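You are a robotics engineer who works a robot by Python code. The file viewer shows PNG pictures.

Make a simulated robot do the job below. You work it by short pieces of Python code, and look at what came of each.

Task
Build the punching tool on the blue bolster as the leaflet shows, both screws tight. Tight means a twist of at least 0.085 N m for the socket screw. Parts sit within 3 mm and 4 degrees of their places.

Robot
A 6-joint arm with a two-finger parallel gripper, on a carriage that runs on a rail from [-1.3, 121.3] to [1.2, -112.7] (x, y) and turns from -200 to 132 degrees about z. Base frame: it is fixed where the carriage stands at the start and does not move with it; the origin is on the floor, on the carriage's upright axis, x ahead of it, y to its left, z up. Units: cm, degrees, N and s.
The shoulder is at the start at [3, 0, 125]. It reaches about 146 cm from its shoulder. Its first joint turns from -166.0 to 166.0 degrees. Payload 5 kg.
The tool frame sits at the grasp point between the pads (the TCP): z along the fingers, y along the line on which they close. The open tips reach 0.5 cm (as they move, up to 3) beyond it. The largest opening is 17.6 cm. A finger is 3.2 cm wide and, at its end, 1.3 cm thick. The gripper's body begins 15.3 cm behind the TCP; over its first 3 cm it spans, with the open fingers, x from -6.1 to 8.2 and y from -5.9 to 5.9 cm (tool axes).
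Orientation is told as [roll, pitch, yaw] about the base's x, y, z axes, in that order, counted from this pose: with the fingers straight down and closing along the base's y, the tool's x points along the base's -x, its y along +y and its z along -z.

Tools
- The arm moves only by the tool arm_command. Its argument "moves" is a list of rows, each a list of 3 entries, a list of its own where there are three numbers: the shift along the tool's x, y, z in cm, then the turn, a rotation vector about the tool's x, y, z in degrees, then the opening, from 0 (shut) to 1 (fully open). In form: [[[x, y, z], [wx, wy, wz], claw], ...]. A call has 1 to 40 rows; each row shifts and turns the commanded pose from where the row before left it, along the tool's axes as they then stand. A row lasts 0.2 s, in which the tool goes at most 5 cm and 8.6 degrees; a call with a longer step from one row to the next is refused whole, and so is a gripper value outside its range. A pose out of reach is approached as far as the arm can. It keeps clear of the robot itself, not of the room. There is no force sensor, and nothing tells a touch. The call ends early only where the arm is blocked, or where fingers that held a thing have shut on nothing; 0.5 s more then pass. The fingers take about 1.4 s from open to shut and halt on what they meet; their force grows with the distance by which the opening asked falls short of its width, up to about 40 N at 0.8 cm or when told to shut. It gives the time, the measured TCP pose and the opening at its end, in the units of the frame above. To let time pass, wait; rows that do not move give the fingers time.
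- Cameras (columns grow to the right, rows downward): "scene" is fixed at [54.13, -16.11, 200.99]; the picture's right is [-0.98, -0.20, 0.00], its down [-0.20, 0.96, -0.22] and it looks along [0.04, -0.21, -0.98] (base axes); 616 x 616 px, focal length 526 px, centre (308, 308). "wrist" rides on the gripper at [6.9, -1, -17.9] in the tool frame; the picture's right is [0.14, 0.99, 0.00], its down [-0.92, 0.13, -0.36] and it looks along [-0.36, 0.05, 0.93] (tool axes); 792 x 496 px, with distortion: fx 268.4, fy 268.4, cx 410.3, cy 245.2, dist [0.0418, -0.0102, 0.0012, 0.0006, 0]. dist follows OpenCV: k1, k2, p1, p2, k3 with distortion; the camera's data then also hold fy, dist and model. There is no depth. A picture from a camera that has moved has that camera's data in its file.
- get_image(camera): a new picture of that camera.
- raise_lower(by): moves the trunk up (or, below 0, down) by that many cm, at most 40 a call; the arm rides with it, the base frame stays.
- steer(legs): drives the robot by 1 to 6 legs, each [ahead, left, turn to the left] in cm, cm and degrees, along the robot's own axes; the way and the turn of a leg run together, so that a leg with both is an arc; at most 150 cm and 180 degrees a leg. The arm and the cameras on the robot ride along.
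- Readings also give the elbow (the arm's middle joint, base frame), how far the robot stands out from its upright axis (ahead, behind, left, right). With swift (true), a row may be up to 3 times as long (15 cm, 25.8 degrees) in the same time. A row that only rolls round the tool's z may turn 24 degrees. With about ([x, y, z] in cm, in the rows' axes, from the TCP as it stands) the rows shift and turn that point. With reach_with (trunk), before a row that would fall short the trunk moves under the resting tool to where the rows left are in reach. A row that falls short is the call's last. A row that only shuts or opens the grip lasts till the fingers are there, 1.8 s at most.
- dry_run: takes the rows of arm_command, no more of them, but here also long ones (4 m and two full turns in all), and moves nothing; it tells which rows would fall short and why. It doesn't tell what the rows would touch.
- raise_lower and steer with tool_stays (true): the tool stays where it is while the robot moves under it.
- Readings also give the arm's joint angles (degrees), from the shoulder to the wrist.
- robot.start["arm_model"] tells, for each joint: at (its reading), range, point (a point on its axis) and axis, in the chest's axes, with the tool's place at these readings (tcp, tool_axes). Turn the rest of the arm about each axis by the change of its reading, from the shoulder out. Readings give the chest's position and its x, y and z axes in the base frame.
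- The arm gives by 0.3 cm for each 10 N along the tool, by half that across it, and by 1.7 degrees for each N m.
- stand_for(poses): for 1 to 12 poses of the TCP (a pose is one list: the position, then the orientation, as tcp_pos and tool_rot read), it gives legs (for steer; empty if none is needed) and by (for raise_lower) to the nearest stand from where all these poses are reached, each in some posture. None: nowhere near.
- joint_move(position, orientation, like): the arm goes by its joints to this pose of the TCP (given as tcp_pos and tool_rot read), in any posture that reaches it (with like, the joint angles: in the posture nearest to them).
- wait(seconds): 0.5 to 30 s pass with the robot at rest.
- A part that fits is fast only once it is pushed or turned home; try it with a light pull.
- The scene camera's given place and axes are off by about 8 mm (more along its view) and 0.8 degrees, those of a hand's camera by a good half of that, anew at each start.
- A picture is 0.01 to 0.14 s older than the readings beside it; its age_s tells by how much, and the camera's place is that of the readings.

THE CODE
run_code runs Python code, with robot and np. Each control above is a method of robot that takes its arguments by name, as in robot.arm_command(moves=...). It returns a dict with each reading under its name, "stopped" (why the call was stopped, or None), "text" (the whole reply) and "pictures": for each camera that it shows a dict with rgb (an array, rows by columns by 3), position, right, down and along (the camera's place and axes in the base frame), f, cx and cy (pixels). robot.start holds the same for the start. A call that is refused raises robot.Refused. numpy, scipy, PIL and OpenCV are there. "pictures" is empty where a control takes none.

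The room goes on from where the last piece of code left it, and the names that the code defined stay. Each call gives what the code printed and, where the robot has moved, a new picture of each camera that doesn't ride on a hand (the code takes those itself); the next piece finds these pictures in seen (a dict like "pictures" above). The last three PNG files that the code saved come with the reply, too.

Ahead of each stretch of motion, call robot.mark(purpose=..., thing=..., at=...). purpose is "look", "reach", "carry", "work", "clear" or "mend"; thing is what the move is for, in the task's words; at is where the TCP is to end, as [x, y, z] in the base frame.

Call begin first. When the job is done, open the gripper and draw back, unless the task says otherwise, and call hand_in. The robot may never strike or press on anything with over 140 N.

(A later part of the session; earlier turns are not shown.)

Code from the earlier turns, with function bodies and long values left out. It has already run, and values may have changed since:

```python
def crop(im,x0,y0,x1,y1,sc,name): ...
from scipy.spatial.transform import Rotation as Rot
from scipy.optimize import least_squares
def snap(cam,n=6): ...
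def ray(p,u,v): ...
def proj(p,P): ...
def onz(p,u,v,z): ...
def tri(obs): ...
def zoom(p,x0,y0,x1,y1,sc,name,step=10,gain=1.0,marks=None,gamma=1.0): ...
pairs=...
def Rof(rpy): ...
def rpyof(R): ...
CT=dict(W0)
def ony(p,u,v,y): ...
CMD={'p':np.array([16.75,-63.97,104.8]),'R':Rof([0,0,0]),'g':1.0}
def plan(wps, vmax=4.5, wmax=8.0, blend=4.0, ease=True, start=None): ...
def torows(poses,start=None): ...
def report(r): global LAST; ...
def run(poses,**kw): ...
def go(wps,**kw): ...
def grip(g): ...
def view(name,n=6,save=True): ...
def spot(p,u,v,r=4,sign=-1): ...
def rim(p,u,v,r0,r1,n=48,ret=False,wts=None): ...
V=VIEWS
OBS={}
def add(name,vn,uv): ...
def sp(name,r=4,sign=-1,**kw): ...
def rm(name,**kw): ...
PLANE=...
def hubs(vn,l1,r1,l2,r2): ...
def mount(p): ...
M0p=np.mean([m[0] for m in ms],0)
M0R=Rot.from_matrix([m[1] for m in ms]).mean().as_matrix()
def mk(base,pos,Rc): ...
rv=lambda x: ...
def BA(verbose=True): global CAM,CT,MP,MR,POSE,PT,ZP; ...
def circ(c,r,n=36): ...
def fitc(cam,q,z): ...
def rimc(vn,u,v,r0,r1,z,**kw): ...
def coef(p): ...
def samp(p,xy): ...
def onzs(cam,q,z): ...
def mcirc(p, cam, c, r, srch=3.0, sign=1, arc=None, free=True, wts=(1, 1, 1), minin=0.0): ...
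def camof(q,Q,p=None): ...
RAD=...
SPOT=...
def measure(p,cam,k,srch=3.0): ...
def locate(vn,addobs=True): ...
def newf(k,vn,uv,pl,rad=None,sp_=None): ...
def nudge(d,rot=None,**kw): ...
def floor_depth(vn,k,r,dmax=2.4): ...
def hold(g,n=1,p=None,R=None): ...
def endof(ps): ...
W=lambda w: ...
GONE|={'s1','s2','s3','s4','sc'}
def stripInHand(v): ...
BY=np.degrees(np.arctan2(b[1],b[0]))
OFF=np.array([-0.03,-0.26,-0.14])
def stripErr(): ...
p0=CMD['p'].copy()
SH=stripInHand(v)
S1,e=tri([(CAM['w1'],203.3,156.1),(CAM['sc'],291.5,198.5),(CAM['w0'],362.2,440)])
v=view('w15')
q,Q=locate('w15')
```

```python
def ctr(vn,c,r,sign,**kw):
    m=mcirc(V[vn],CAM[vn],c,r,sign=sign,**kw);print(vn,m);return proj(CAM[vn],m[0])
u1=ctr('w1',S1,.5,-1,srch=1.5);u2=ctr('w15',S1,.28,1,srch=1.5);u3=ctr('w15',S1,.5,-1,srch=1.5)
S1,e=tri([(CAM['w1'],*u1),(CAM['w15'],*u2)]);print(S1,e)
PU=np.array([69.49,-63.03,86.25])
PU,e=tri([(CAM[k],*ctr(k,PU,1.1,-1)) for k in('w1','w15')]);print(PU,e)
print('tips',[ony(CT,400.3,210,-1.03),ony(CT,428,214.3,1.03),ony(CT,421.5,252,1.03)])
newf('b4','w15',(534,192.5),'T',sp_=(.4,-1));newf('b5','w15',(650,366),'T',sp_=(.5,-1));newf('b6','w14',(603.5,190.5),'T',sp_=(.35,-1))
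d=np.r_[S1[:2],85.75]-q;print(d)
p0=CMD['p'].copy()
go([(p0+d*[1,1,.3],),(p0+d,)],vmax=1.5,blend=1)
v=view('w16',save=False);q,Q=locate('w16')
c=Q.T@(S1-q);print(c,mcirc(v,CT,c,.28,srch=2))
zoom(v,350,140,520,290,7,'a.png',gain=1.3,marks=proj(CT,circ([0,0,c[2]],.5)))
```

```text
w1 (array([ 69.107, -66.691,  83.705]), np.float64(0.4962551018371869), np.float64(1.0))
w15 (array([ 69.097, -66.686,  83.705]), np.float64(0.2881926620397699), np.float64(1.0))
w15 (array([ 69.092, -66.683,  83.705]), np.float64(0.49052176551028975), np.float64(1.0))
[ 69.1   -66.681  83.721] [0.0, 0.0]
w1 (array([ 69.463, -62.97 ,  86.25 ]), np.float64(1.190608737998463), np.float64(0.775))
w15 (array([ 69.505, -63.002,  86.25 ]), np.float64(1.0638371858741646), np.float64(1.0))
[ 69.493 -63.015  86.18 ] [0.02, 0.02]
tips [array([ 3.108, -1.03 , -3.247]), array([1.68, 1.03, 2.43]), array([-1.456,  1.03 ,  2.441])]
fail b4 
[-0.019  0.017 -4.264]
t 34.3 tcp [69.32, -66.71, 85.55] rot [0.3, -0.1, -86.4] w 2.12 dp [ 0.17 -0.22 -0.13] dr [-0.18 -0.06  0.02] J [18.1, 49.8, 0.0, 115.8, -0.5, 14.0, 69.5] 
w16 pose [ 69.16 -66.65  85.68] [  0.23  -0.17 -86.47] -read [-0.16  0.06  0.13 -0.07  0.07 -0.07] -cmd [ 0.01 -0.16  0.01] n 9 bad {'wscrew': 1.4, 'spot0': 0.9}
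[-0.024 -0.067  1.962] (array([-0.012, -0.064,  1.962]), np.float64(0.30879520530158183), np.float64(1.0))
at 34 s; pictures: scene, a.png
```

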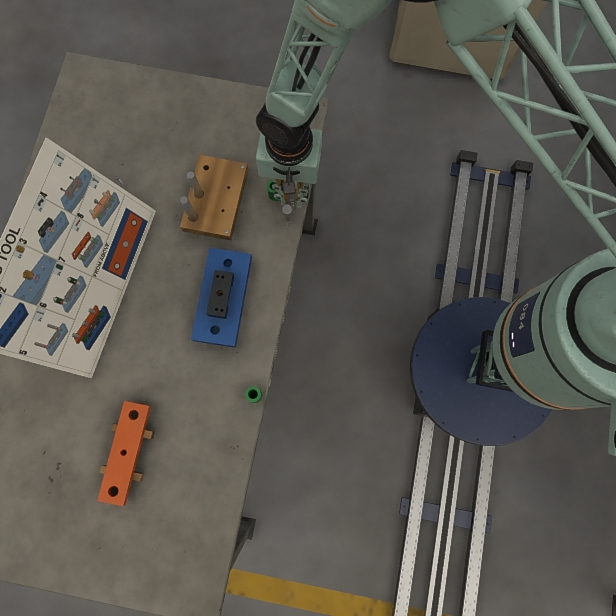

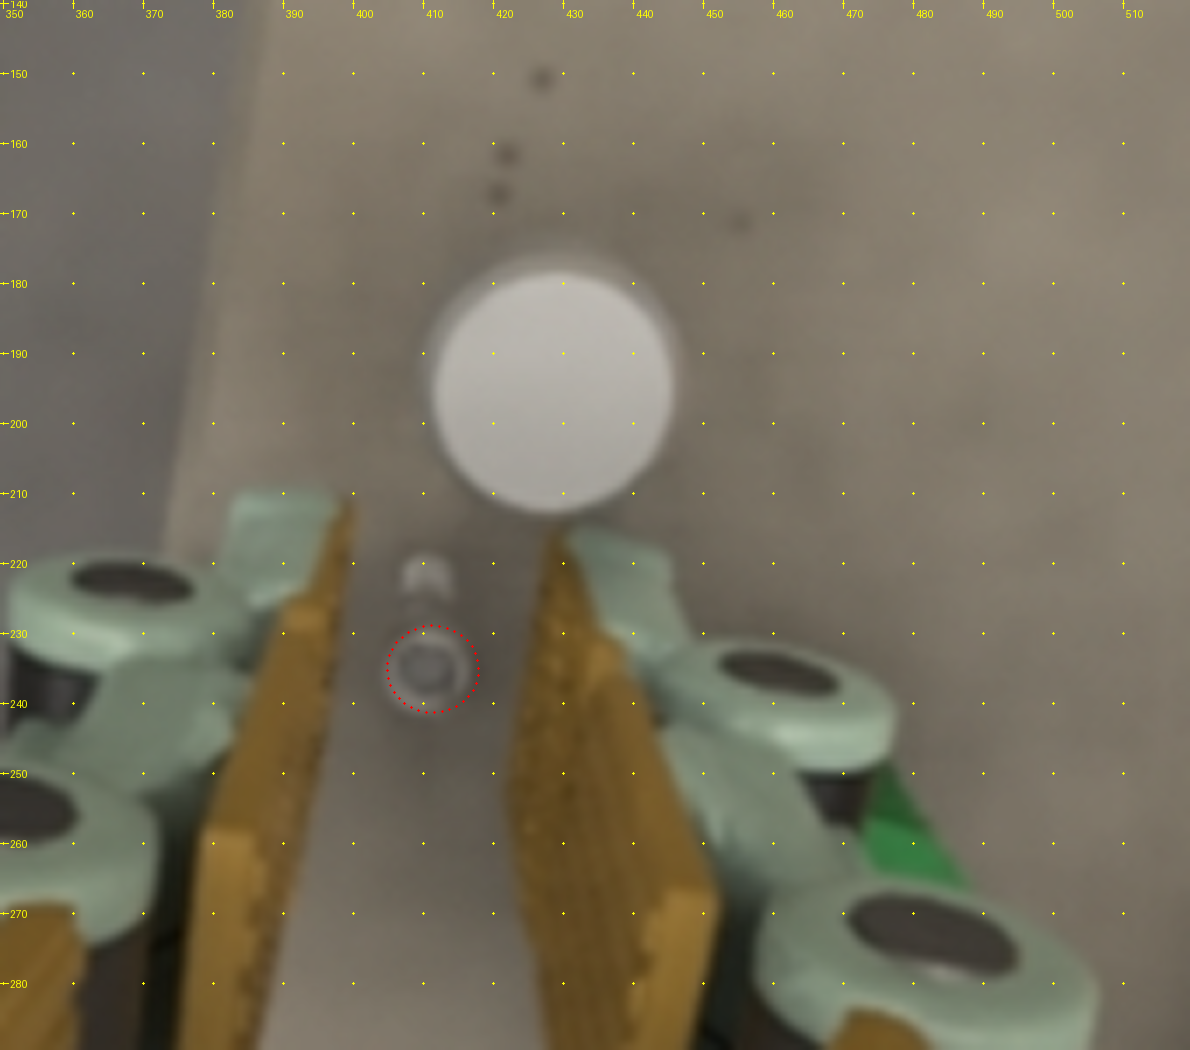

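```python
pp=CMD['p']+[-0.04,0,0]
run(hold(W(1.6),1,pp)+hold(W(1.25),1,pp)+hold(W(0.85),1,pp)+hold(0,1,pp))
v=view('w17',save=False);q,Q=locate('w17',False)
c=Q.T@(S1-q);print(c,mcirc(v,CT,[0,0,c[2]],.29,srch=2))
zoom(v,380,195,445,265,14,'a.png',gain=1.7,marks=np.vstack([proj(CT,circ([0,0,c[2]],.5)),proj(CT,circ([0,0,c[2]+3.7],.3))]))
```

```text
t 35.6 tcp [69.33, -66.72, 85.52] rot [0.3, -0.1, -86.4] w 0.96 dp [ 0.22 -0.23 -0.16] dr [-0.18 -0.06  0.02] J [18.1, 49.9, 0.0, 115.8, -0.5, 13.9, 69.5] 
w17 pose [ 69.19 -66.66  85.64] [  0.26  -0.31 -86.46] -read [-0.14  0.06  0.12 -0.21  0.03 -0.06] -cmd [ 0.08 -0.17 -0.04] n 7 bad {}
[-0.001 -0.097  1.917] (array([-0.034,  0.004,  1.917]), np.float64(0.3106787888586616), np.float64(0.8))
at 36 s; pictures: scene, a.png
```

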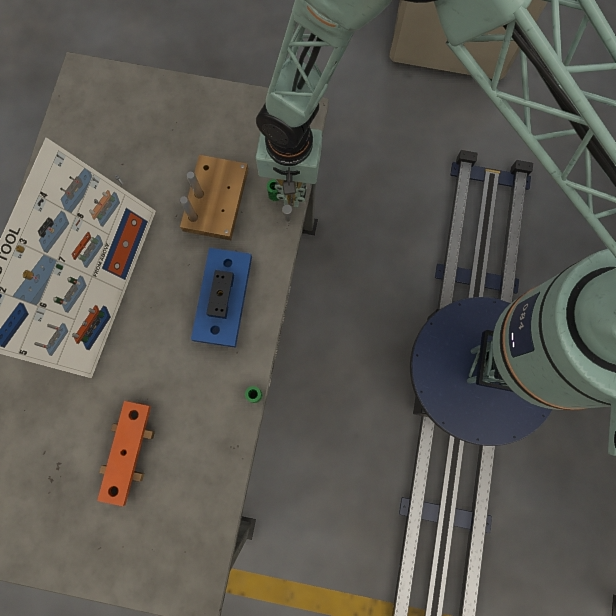

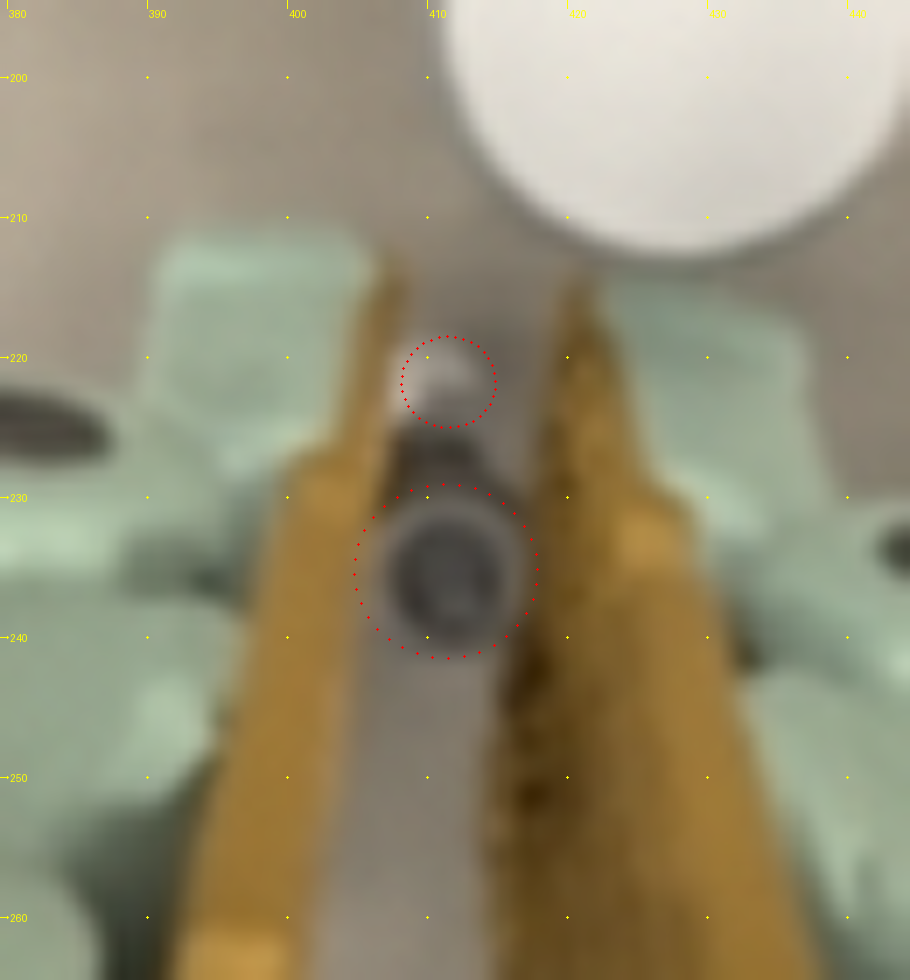

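```python
GONE|={'tapA','tapB'};SPOT.pop('wscrew');SPOT.pop('wscrew2')
TA=PT['tapA'].copy();TB=PT['tapB'].copy()
OFF=np.array([0.0,-0.2,-0.1])
robot.mark(purpose='carry',thing='first socket screw',at=[TA[0],TA[1],88.0])
p0=CMD['p'].copy()
go([(p0+[0,0,5],),(p0+[0,0,8.5],[0,0,-70]),(np.r_[(p0[:2]+TA[:2])/2,94.5],[0,0,40]),(np.r_[TA[:2],93]-OFF,[0,0,152]),(np.r_[TA[:2],91.2]-OFF,[0,0,160])],vmax=2,wmax=8.5,blend=1.5)
v=view('w18');q,Q=locate('w18')
zoom(v,340,170,500,290,7,'a.png',gain=1.7,marks=np.vstack([proj(CT,circ([0,0,1.92],.5)),proj(CT,circ([0,0,5.62],.3))]))
```

```text
t 42.7 tcp [80.3, -44.47, 91.2] rot [-0.2, 0.2, 159.9] w 0.96 dp [-0.04 -0.21 -0.1 ] dr [ 0.12 -0.26 -0.1 ] J [-0.4, 48.6, 0.0, 105.0, 0.1, 26.3, -158.8] 
w18 pose [ 80.32 -44.56  91.16] [ -0.15   0.23 159.73] -read [ 0.02 -0.09 -0.04 -0.05 -0.01 -0.17] -cmd [-0.02 -0.31 -0.14] n 12 bad {}
at 43 s; pictures: scene, w18.png, a.png
```

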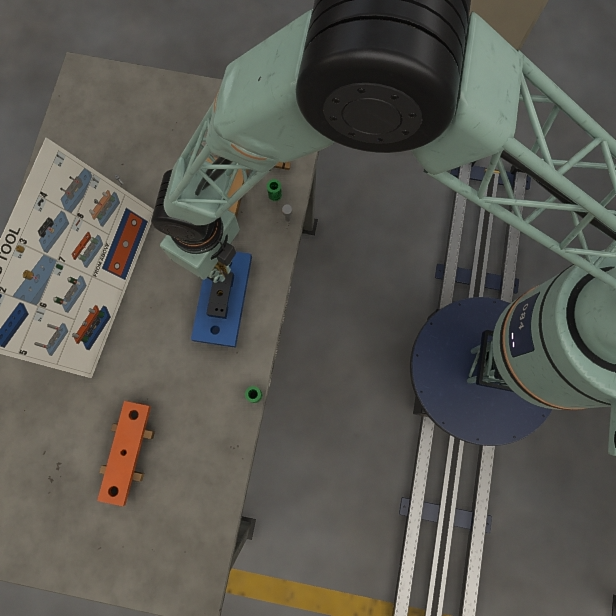

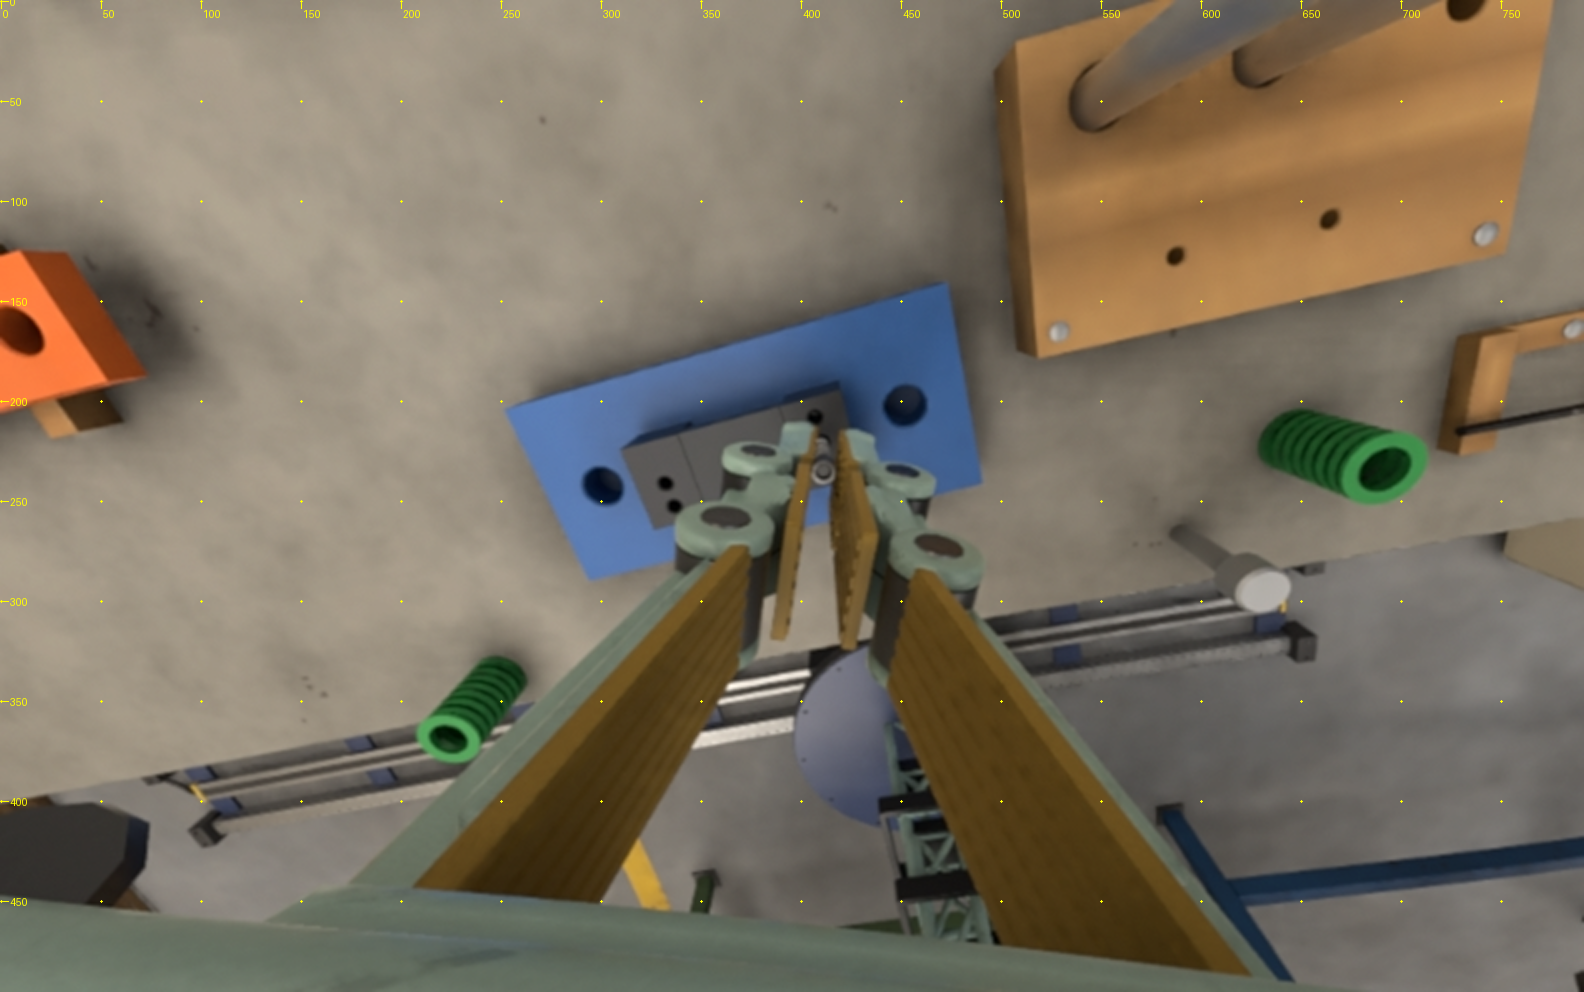

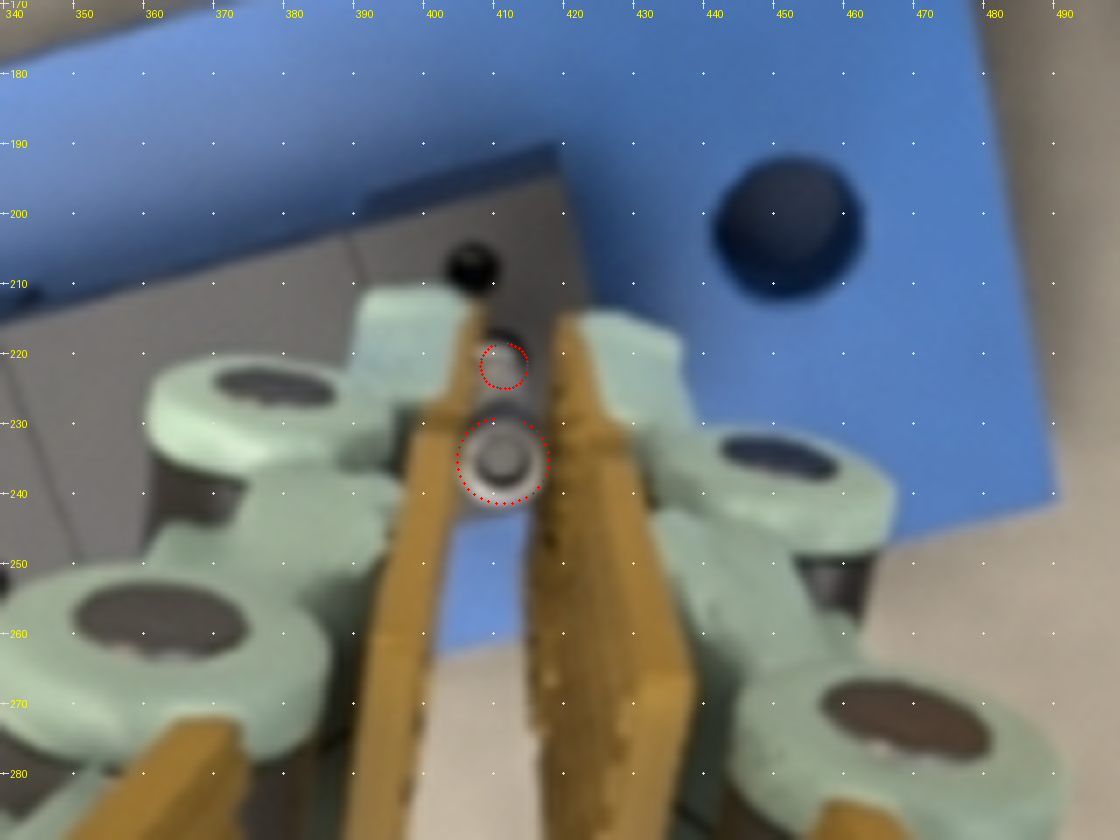

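```python
for k,n in zip(('s1','s2','s3','s4'),('n1','n2','n3','n4')):
    add(n,'w14',proj(CT,SH[k]));PLANE[n]='N';RAD[n]=.33;PT[n]=POSE['w14'][0]+POSE['w14'][1]@SH[k]
for n in('n2','n3','n4'):add(n,'w18',measure(V['w18'],CAM['w18'],n))
for o in OBS.values():
    for vn in('w4','w6','w13','w16','w12'):o.pop(vn,None)
BA(False)
for k in('n1','n2','n3','n4','tapA','tapB','pilA','pilB'):print(k,PT[k],{a:round(float(np.linalg.norm(proj(CAM[a],PT[k])-b)),1) for a,b in OBS[k].items()})
for a in POSE:print(a,(POSE[a][0]-V[a]['read'][0]).round(2),Rot.from_matrix(POSE[a][1]@V[a]['read'][1].T).as_rotvec(degrees=True).round(2))
q,Q=POSE['w18'];print('hole in tool',Q.T@(PT['n1']-q),Q.T@(PT['tapA']-q))
print(mcirc(v,CT,[0,0,1.92],.29,srch=2))
zoom(v,395,200,430,248,20,'a.png',gain=1.9,marks=np.vstack([proj(CT,circ([0,0,1.92],.5)),proj(CT,circ([0,0,5.62],.3))]),step=5)
```

```text
rms 0.5005783359382172 he [-0.357  0.13   0.452  0.485  0.138 -0.262] scn [ 0.674  0.222 -1.362 -0.173  0.071  0.068] {'B': np.float64(82.39), 'G': np.float64(85.04), 'N': np.float64(85.09), 'O': np.float64(83.53), 'S': np.float64(82.55), 'T': np.float64(80.03), 'W': np.float64(82.94), 'W2': np.float64(83.14)}
n1 [ 80.325 -44.422  85.087] {'w14': 0.0}
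n2 [ 81.522 -44.36   85.087] {'w14': 0.1, 'w18': 0.1}
n3 [ 78.699 -36.927  85.087] {'w14': 0.1, 'w18': 0.2}
n4 [ 79.897 -36.864  85.087] {'w14': 0.1, 'w18': 0.1}
tapA [ 80.315 -44.433  82.386] {'w1': 0.2, 'w2': 0.1, 'sc': 0.1, 'w5': 0.1, 'w11': 0.1}
tapB [ 79.884 -36.848  82.386] {'w1': 0.1, 'w2': 0.2, 'sc': 0.1, 'w11': 0.0}
pilA [ 80.557 -48.622  82.386] {'w2': 0.1, 'sc': 0.1, 'w5': 0.0, 'w8': 0.2, 'w11': 0.0, 'w14': 0.2, 'w18': 0.3}
pilB [ 79.642 -32.653  82.386] {'w1': 0.0, 'w2': 0.1, 'sc': 0.1, 'w5': 0.2, 'w8': 0.1, 'w11': 0.3, 'w18': 0.4}
w0 [ 0.05 -0.01  0.  ] [ 0.04 -0.03 -0.1 ]
w1 [ 0.05 -0.02  0.04] [ 0.04 -0.02 -0.1 ]
w11 [-0.05  0.08  0.07] [-0.03  0.04  0.01]
w14 [-0.    0.01  0.04] [0.01 0.   0.06]
w15 [ 0.05 -0.04 -0.03] [-0.04  0.02 -0.05]
w18 [-0.   -0.06 -0.04] [-0.06  0.02 -0.17]
w2 [-0.01  0.05 -0.03] [-0.1   0.   -0.08]
w3 [-0.13  0.03 -0.02] [-0.09  0.1   0.08]
w5 [ 0.06  0.06 -0.01] [ 0.05 -0.06  0.  ]
w8 [-0.06 -0.1  -0.01] [ 0.03  0.04 -0.01]
hole in tool [-0.033 -0.095  6.07 ] [-0.048 -0.076  8.771]
(array([-0.018,  0.002,  1.92 ]), np.float64(0.3112867992714765), np.float64(0.95))
at 43 s; pictures: a.png
```

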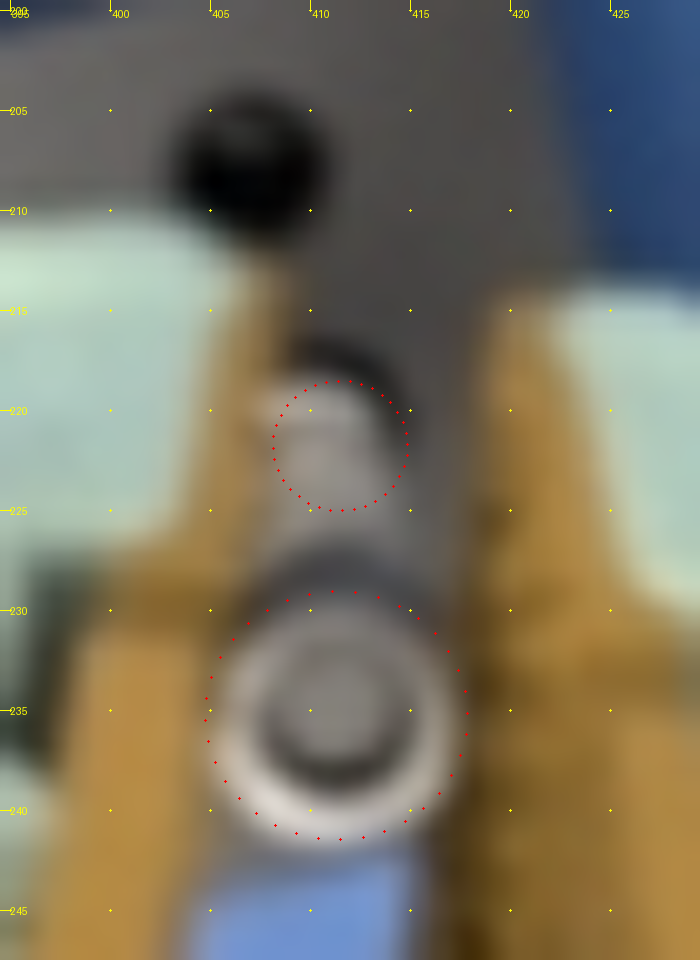

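```python
def hgt(vn,top,bot,z):
    B=onz(CAM[vn],*bot,z);s_=least_squares(lambda h:proj(CAM[vn],B+[0,0,h[0]])-top,[2.5]);return B.round(2),s_.x.round(2),s_.fun.round(1)
print(hgt('w3',(26.5,238.5),(57.5,230.8),ZP['T']),hgt('w3',(70.8,261.3),(97.2,252),ZP['T']),hgt('w3',(46,326.3),(72,312.5),ZP['T']))
for k in('s1','s2','s3','s4'):
    print(k,tri([(CAM[a],*b) for a,b in OBS[k].items() if a!='w3']))
def box(c,yaw,hx,hy,n=20):
    t=np.linspace(-1,1,n);o=np.ones(n);P=np.vstack([np.c_[t*hx,o*hy],np.c_[t*hx,-o*hy],np.c_[o*hx,t*hy],np.c_[-o*hx,t*hy]]);return np.array(c)+np.c_[P,0*P[:,0]]@rv([0,0,yaw]).T
cS=np.mean([PT[k] for k in('s1','s2','s3','s4')],0);cN=np.mean([PT[k] for k in('n1','n2','n3','n4')],0)
zoom(V['w3'],0,220,110,335,9,'a.png',gain=2.2,gamma=.7,marks=np.vstack([proj(CAM['w3'],box([*cS[:2],z],-29.64,5,2.1)) for z in(ZP['T'],ZP['T']+2.7)]))
zoom(V['w18'],295,175,445,275,9,'b.png',gain=2,gamma=.8,marks=np.vstack([proj(CAM['w18'],box([*cN[:2],z],BY,5,2.1)) for z in(ZP['B'],ZP['B']+2.7)]))
```

```text
(array([ 87.84, -33.11,  80.03]), array([2.58]), array([0.1, 0.2])) (array([ 89.87, -29.53,  80.03]), array([2.52]), array([-0. , -0.1])) (array([ 98.77, -34.61,  80.03]), array([2.58]), array([-0.3, -0.6]))
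s1 (array([ 96.672, -35.72 ,  82.554]), [0.02, 0.02, 0.01, 0.01, 0.02])
s2 (array([ 97.25 , -34.681,  82.569]), [0.01, 0.01, 0.01, 0.01, 0.0])
s3 (array([ 89.462, -33.019,  82.552]), [0.02, 0.01, 0.01, 0.01])
s4 (array([ 90.053, -31.961,  82.573]), [0.01, 0.01])
at 43 s; pictures: a.png, b.png
```

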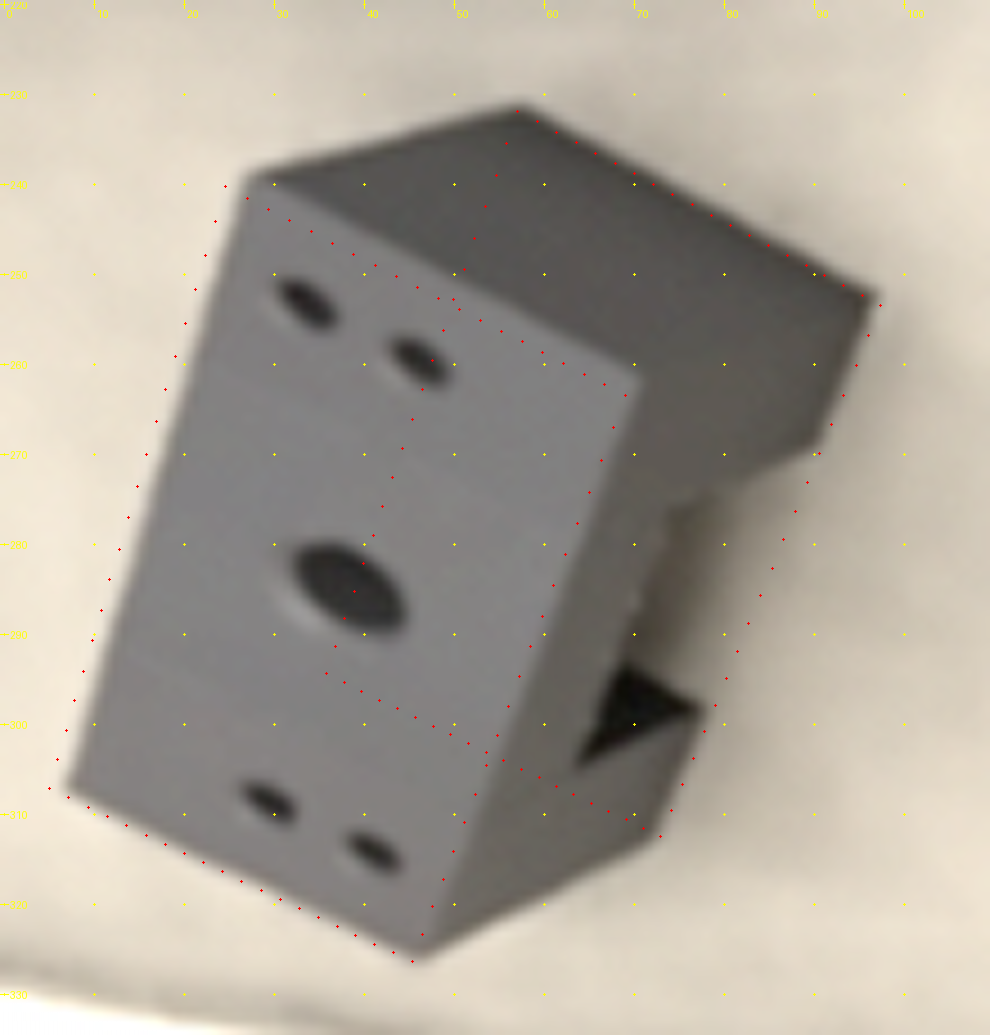

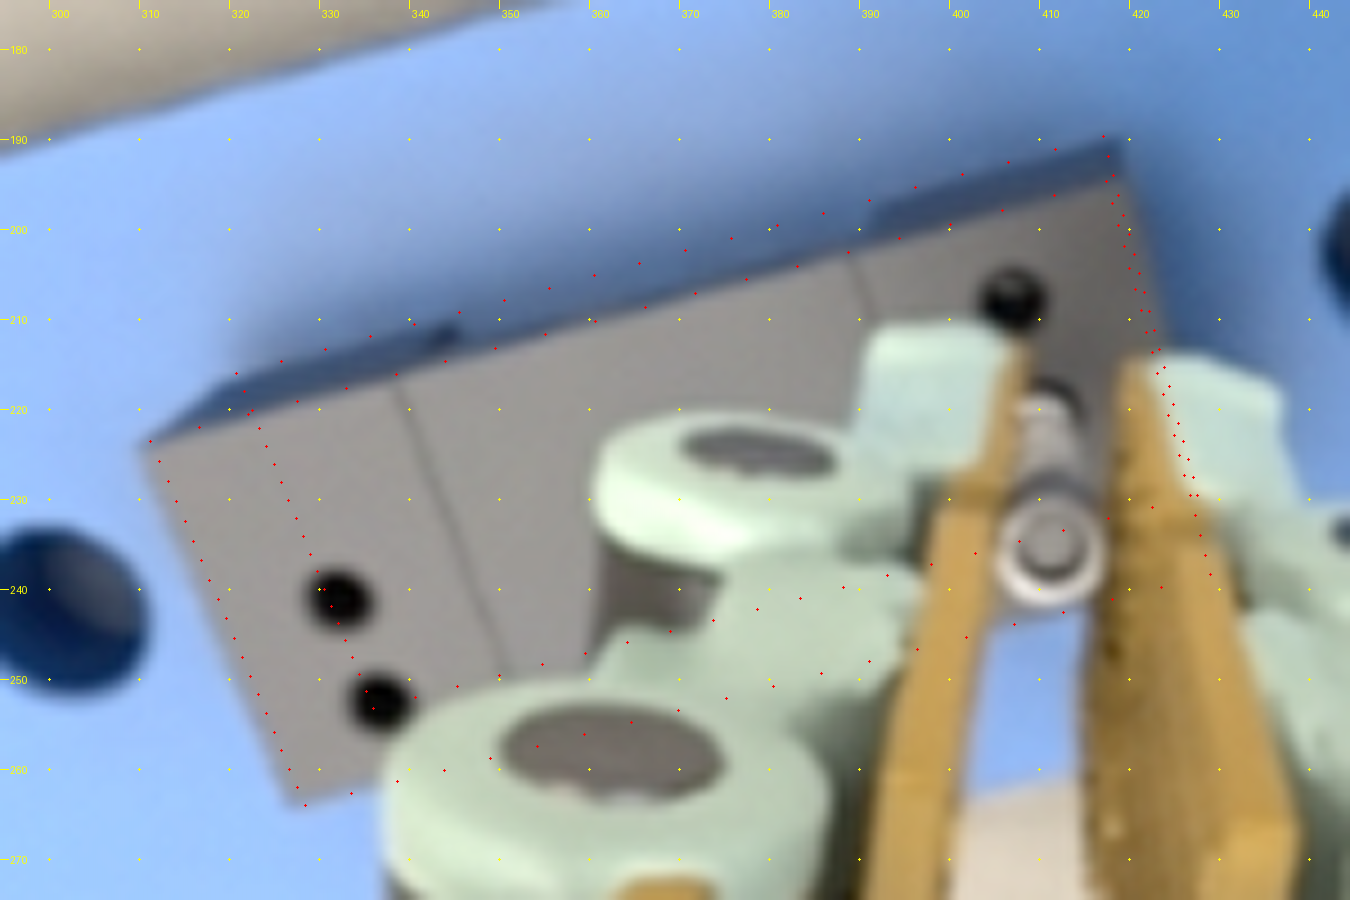

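```python
TA=(PT['n1']+PT['tapA'])/2;TB=(PT['n4']+PT['tapB'])/2;GONE.add('n1')
p0=CMD['p'].copy();d=Q@np.array([-0.02,-0.085,0]);print(d)
go([(p0+d*.3+[0,0,-0.6],),(p0+d+[0,0,-1.6],),(p0+d+[0,0,-3.3],)],vmax=0.5,blend=.3)
def chk(name,show=True):
    global v,q,Q
    v=view(name,save=False);q,Q=locate(name,False)
    if show:zoom(v,375,195,450,265,12,'a.png',gain=1.7,marks=proj(CT,circ([0,0,1.92],.5)),step=5)
chk('w19');print(mcirc(v,CT,[0,0,1.92],.29,srch=2))
```

```text
[0.011 0.087 0.   ]
t 44.6 tcp [80.26, -44.48, 87.94] rot [0.2, 0.2, 159.8] w 0.96 dp [-0.1  -0.31 -0.06] dr [-0.26 -0.12 -0.2 ] J [-0.7, 51.0, 0.0, 104.7, -0.5, 24.2, -157.9] 
w19 pose [ 80.34 -44.44  88.04] [  0.23   0.26 159.78] -read [ 0.08  0.04  0.1  -0.05 -0.05 -0.02] -cmd [-0.02 -0.27  0.04] n 15 bad {}
(array([-0.037, -0.002,  1.92 ]), np.float64(0.3126421061500313), np.float64(1.0))
at 45 s; pictures: scene, a.png
```

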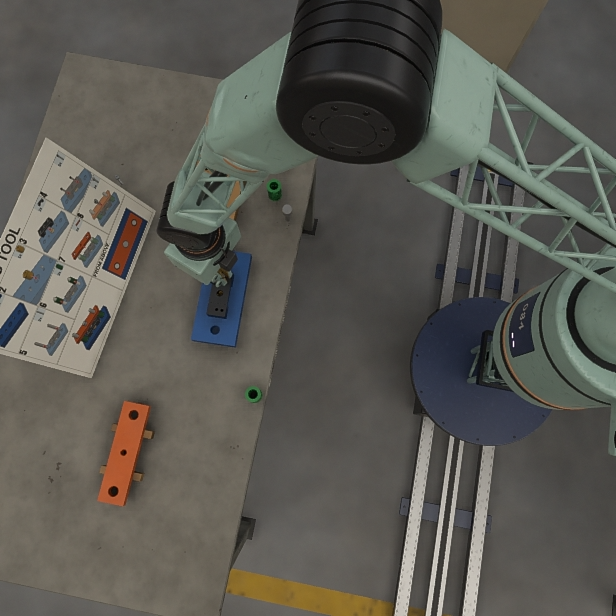

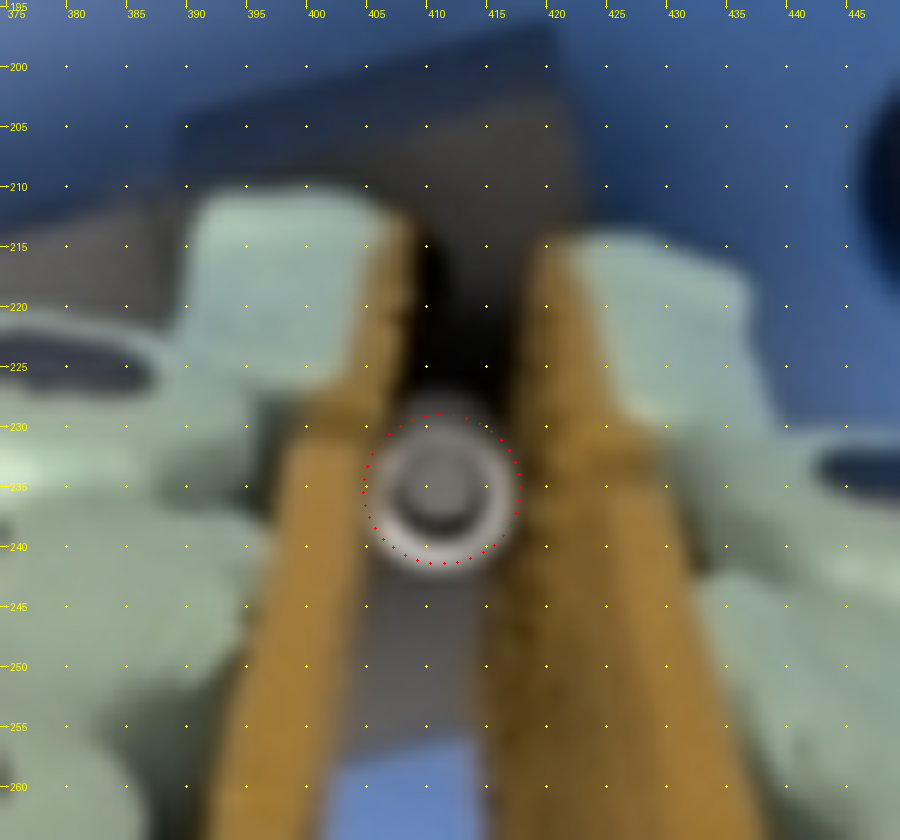

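```python
def spin(deg,g,st=None,wmax=23.5):
    st=st or CMD;n=1
    while True:
        wts=np.array([min(1,(i+1)/2.0,(n-i)/2.5) for i in range(n)])
        if wts.sum()*wmax>=abs(deg):break
        n+=1
    return [(st['p'].copy(),st['R']@rv([0,0,a]),g) for a in np.cumsum(wts)/wts.sum()*deg]
def torows(poses,start=None):
    st=start or CMD
    p,R=st['p'],st['R'];rows=[]
    for q,Q,g in poses:
        rows.append([((R.T@(q-p)).round(7)+0.).tolist(),(Rot.from_matrix(R.T@Q).as_rotvec(degrees=True).round(7)+0.).tolist(),float(g)]);p,R=q,Q
    return rows
def lag(): return Rot.from_matrix(CMD['R'].T@Q).as_rotvec(degrees=True).round(3)
robot.mark(purpose='work',thing='first socket screw',at=[TA[0],TA[1],87.9])
run(spin(325,0))
chk('w20');print(mcirc(v,CT,[0,0,1.92],.29,srch=2),'lag',lag())
```

```text
t 48.8 tcp [80.39, -44.56, 87.97] rot [-0.3, -0.2, -165.2] w 0.96 dp [ 0.03 -0.39 -0.03] dr [ 0.24  0.27 -0.2 ] J [-0.4, 51.2, 0.0, 104.5, 0.6, 24.6, 165.8] 
w20 pose [ 80.37 -44.44  87.89] [   0.06   -0.14 -164.72] -read [-0.02  0.12 -0.08 -0.33 -0.15  0.48] -cmd [ 0.01 -0.27 -0.11] n 9 bad {}
(array([-0.038,  0.004,  1.92 ]), np.float64(0.26062368746796993), np.float64(0.775)) lag [-0.058 -0.142 -0.277]
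at 49 s; pictures: scene, a.png
```

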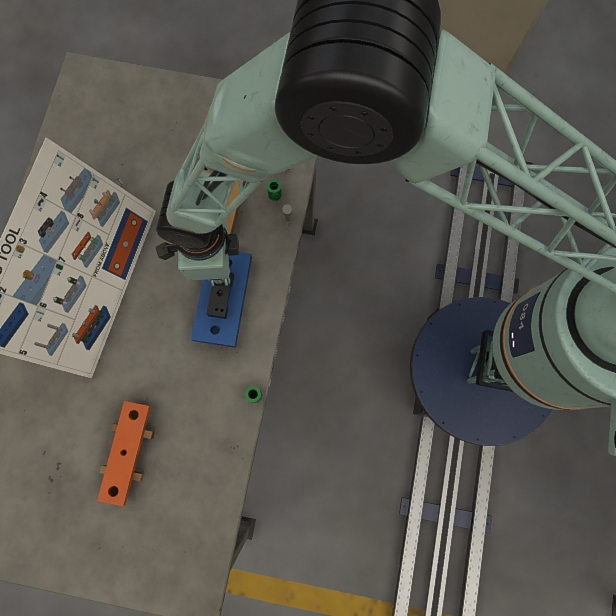

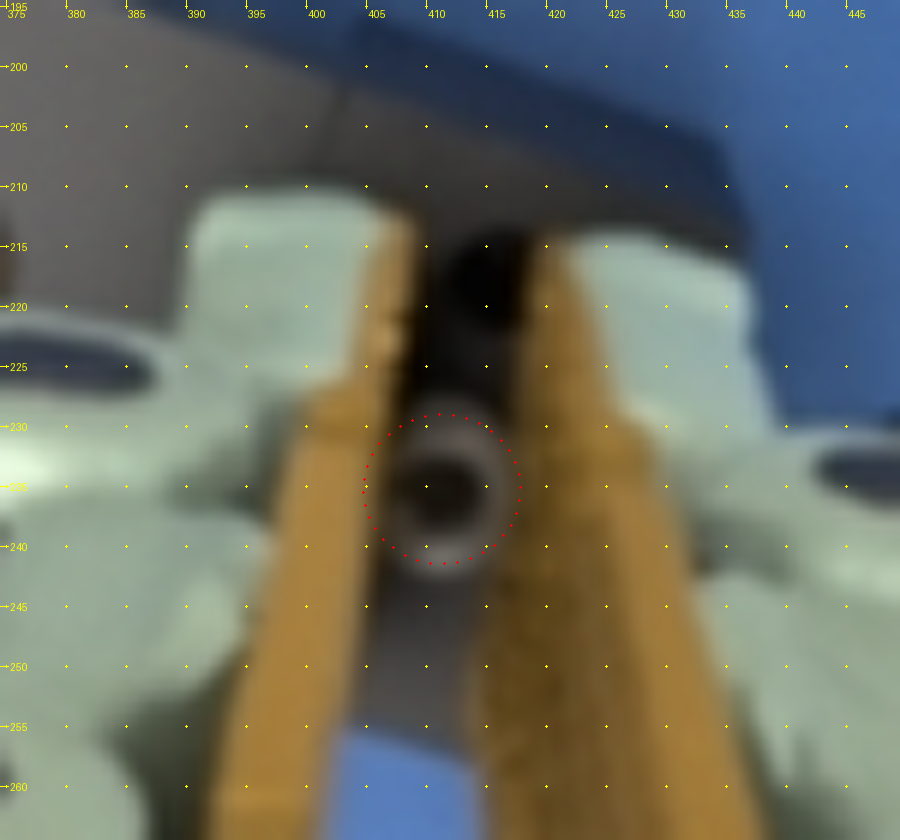

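```python
chk('w20b',False);print('lag',lag())
r=robot.get_image(camera='wrist');pw=r['pictures']['wrist']
Qc=np.stack([pw['right'],pw['down'],pw['along']],1)@M0R.T;print(pw['position']-Qc@M0p,rpyof(Qc))
ks=[k for k in list(RAD)+list(SPOT) if k in PT and k not in GONE]
zoom(v,0,0,792,496,2,'a.png',step=50,gain=1.3,marks=proj(CAM['w20b'],np.array([PT[k] for k in ks])))
print({k:measure(v,CAM['w20b'],k) is not None for k in ks})
```

```text
w20b pose [ 80.37 -44.44  87.89] [   0.06   -0.14 -164.72] -read [-0.02  0.12 -0.08 -0.33 -0.15  0.48] -cmd [ 0.01 -0.27 -0.11] n 9 bad {}
lag [-0.058 -0.136 -0.276]
[ 80.228 -44.517  87.803] [  -0.375   -0.102 -165.139]
{'pilA': False, 'pilB': True, 'topA': False, 'topB': False, 'topC': False, 'spr1': True, 'spr2': True, 'h1': True, 'h2': True, 'h3': False, 'n2': False, 'n3': True, 'n4': True, 'a1': False, 'a2': False, 'a3': False, 'a4': False, 'a5': False, 'a6': False, 'a7': True, 'a8': False, 'a9': False, 'a10': False, 'rackscrew': True, 'spot0': False, 'b2': False, 'b3': False, 'b5': False, 'b6': False}
at 49 s; pictures: a.png
```

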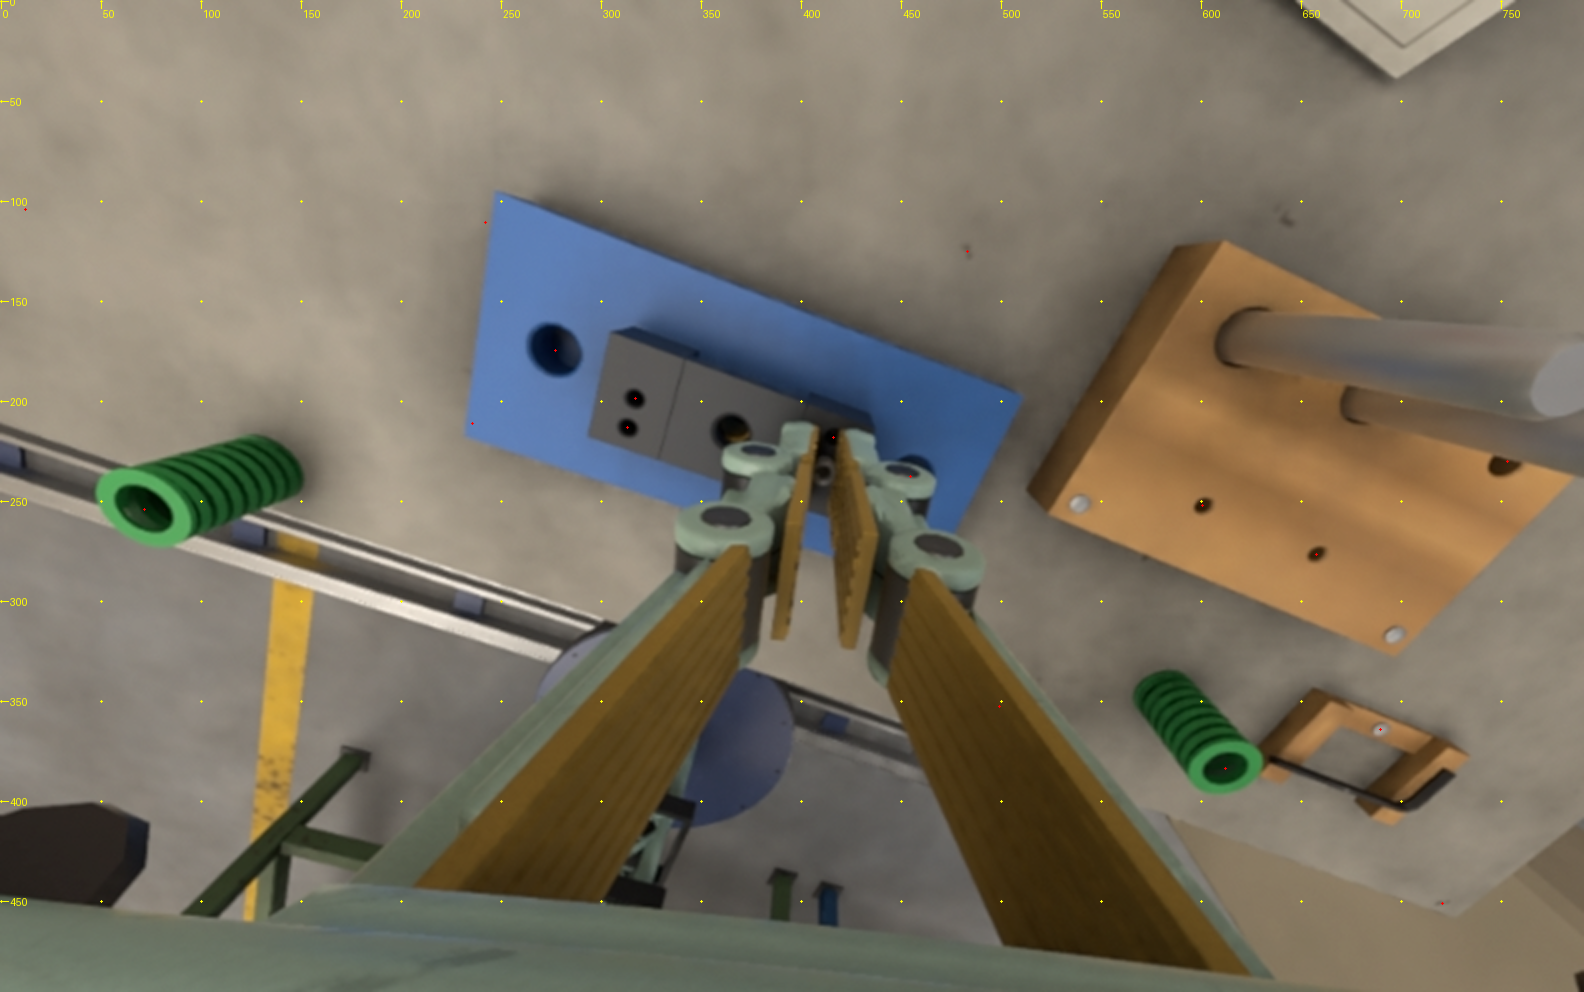

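```python
def rewind(deg,dz=0.0,d=(0,0)):
    ps=hold(W(1.8));e=endof(ps)
    if dz or any(d):ps+=hold(W(1.8),1,CMD['p']+[d[0],d[1],dz]);e=endof(ps)
    ps+=spin(-deg,W(1.8),e);e=endof(ps)
    ps+=hold(0,1,e['p'],e['R'])
    return run(ps)
def headz():
    cam=CAM[[k for k in V if V[k] is v][0]];c=Q.T@(np.r_[TX[:2],85.85]-q)
    m=mcirc(v,CT,c,.29,srch=2)
    o,d=ray(cam,*proj(CT,m[0]));t=(TX[:2]-o[:2])@d[:2]/(d[:2]@d[:2]);return (o+t*d).round(2),proj(CT,m[0]).round(2),m[1:]
TX=TA
rewind(325,0.12)
chk('w21');print(headz(),'lag',lag())
run(spin(325,0))
chk('w22',False);print(headz(),'lag',lag())
zoom(v,375,195,450,265,12,'b.png',gain=1.7,marks=proj(CT,circ([0,0,1.92],.5)),step=5)
```

```text
t 54.4 tcp [80.41, -44.55, 88.01] rot [-0.1, 0.0, 160.2] w 0.96 dp [ 0.05 -0.38 -0.11] dr [ 0.09 -0.03  0.2 ] J [-0.6, 51.1, 0.0, 104.6, -0.1, 24.3, -158.7] 
w21 pose [ 80.37 -44.46  87.93] [  0.08   0.02 160.1 ] -read [-0.04  0.09 -0.08 -0.18  0.04 -0.1 ] -cmd [ 0.02 -0.29 -0.19] n 15 bad {}
(array([ 80.32, -44.43,  86.08]), array([411.14, 236.32]), (np.float64(0.31564547355314837), np.float64(1.0))) lag [-0.083  0.02  -0.099]
t 59.2 tcp [80.31, -44.39, 87.69] rot [0.1, -0.1, -164.9] w 0.96 dp [-0.05 -0.22 -0.43] dr [-0.12  0.07  0.1 ] J [-0.6, 51.1, 0.0, 104.7, -0.1, 24.1, 166.3] 
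w22 pose [ 80.38 -44.43  87.83] [   0.09   -0.   -164.91] -read [ 0.07 -0.04  0.14  0.04 -0.09 -0.01] -cmd [ 0.03 -0.26 -0.29] n 9 bad {}
(array([ 80.34, -44.48,  85.9 ]), array([411.64, 235.99]), (np.float64(0.24717510520651534), np.float64(1.0))) lag [-0.086 -0.003 -0.09 ]
at 59 s; pictures: scene, a.png, b.png
```

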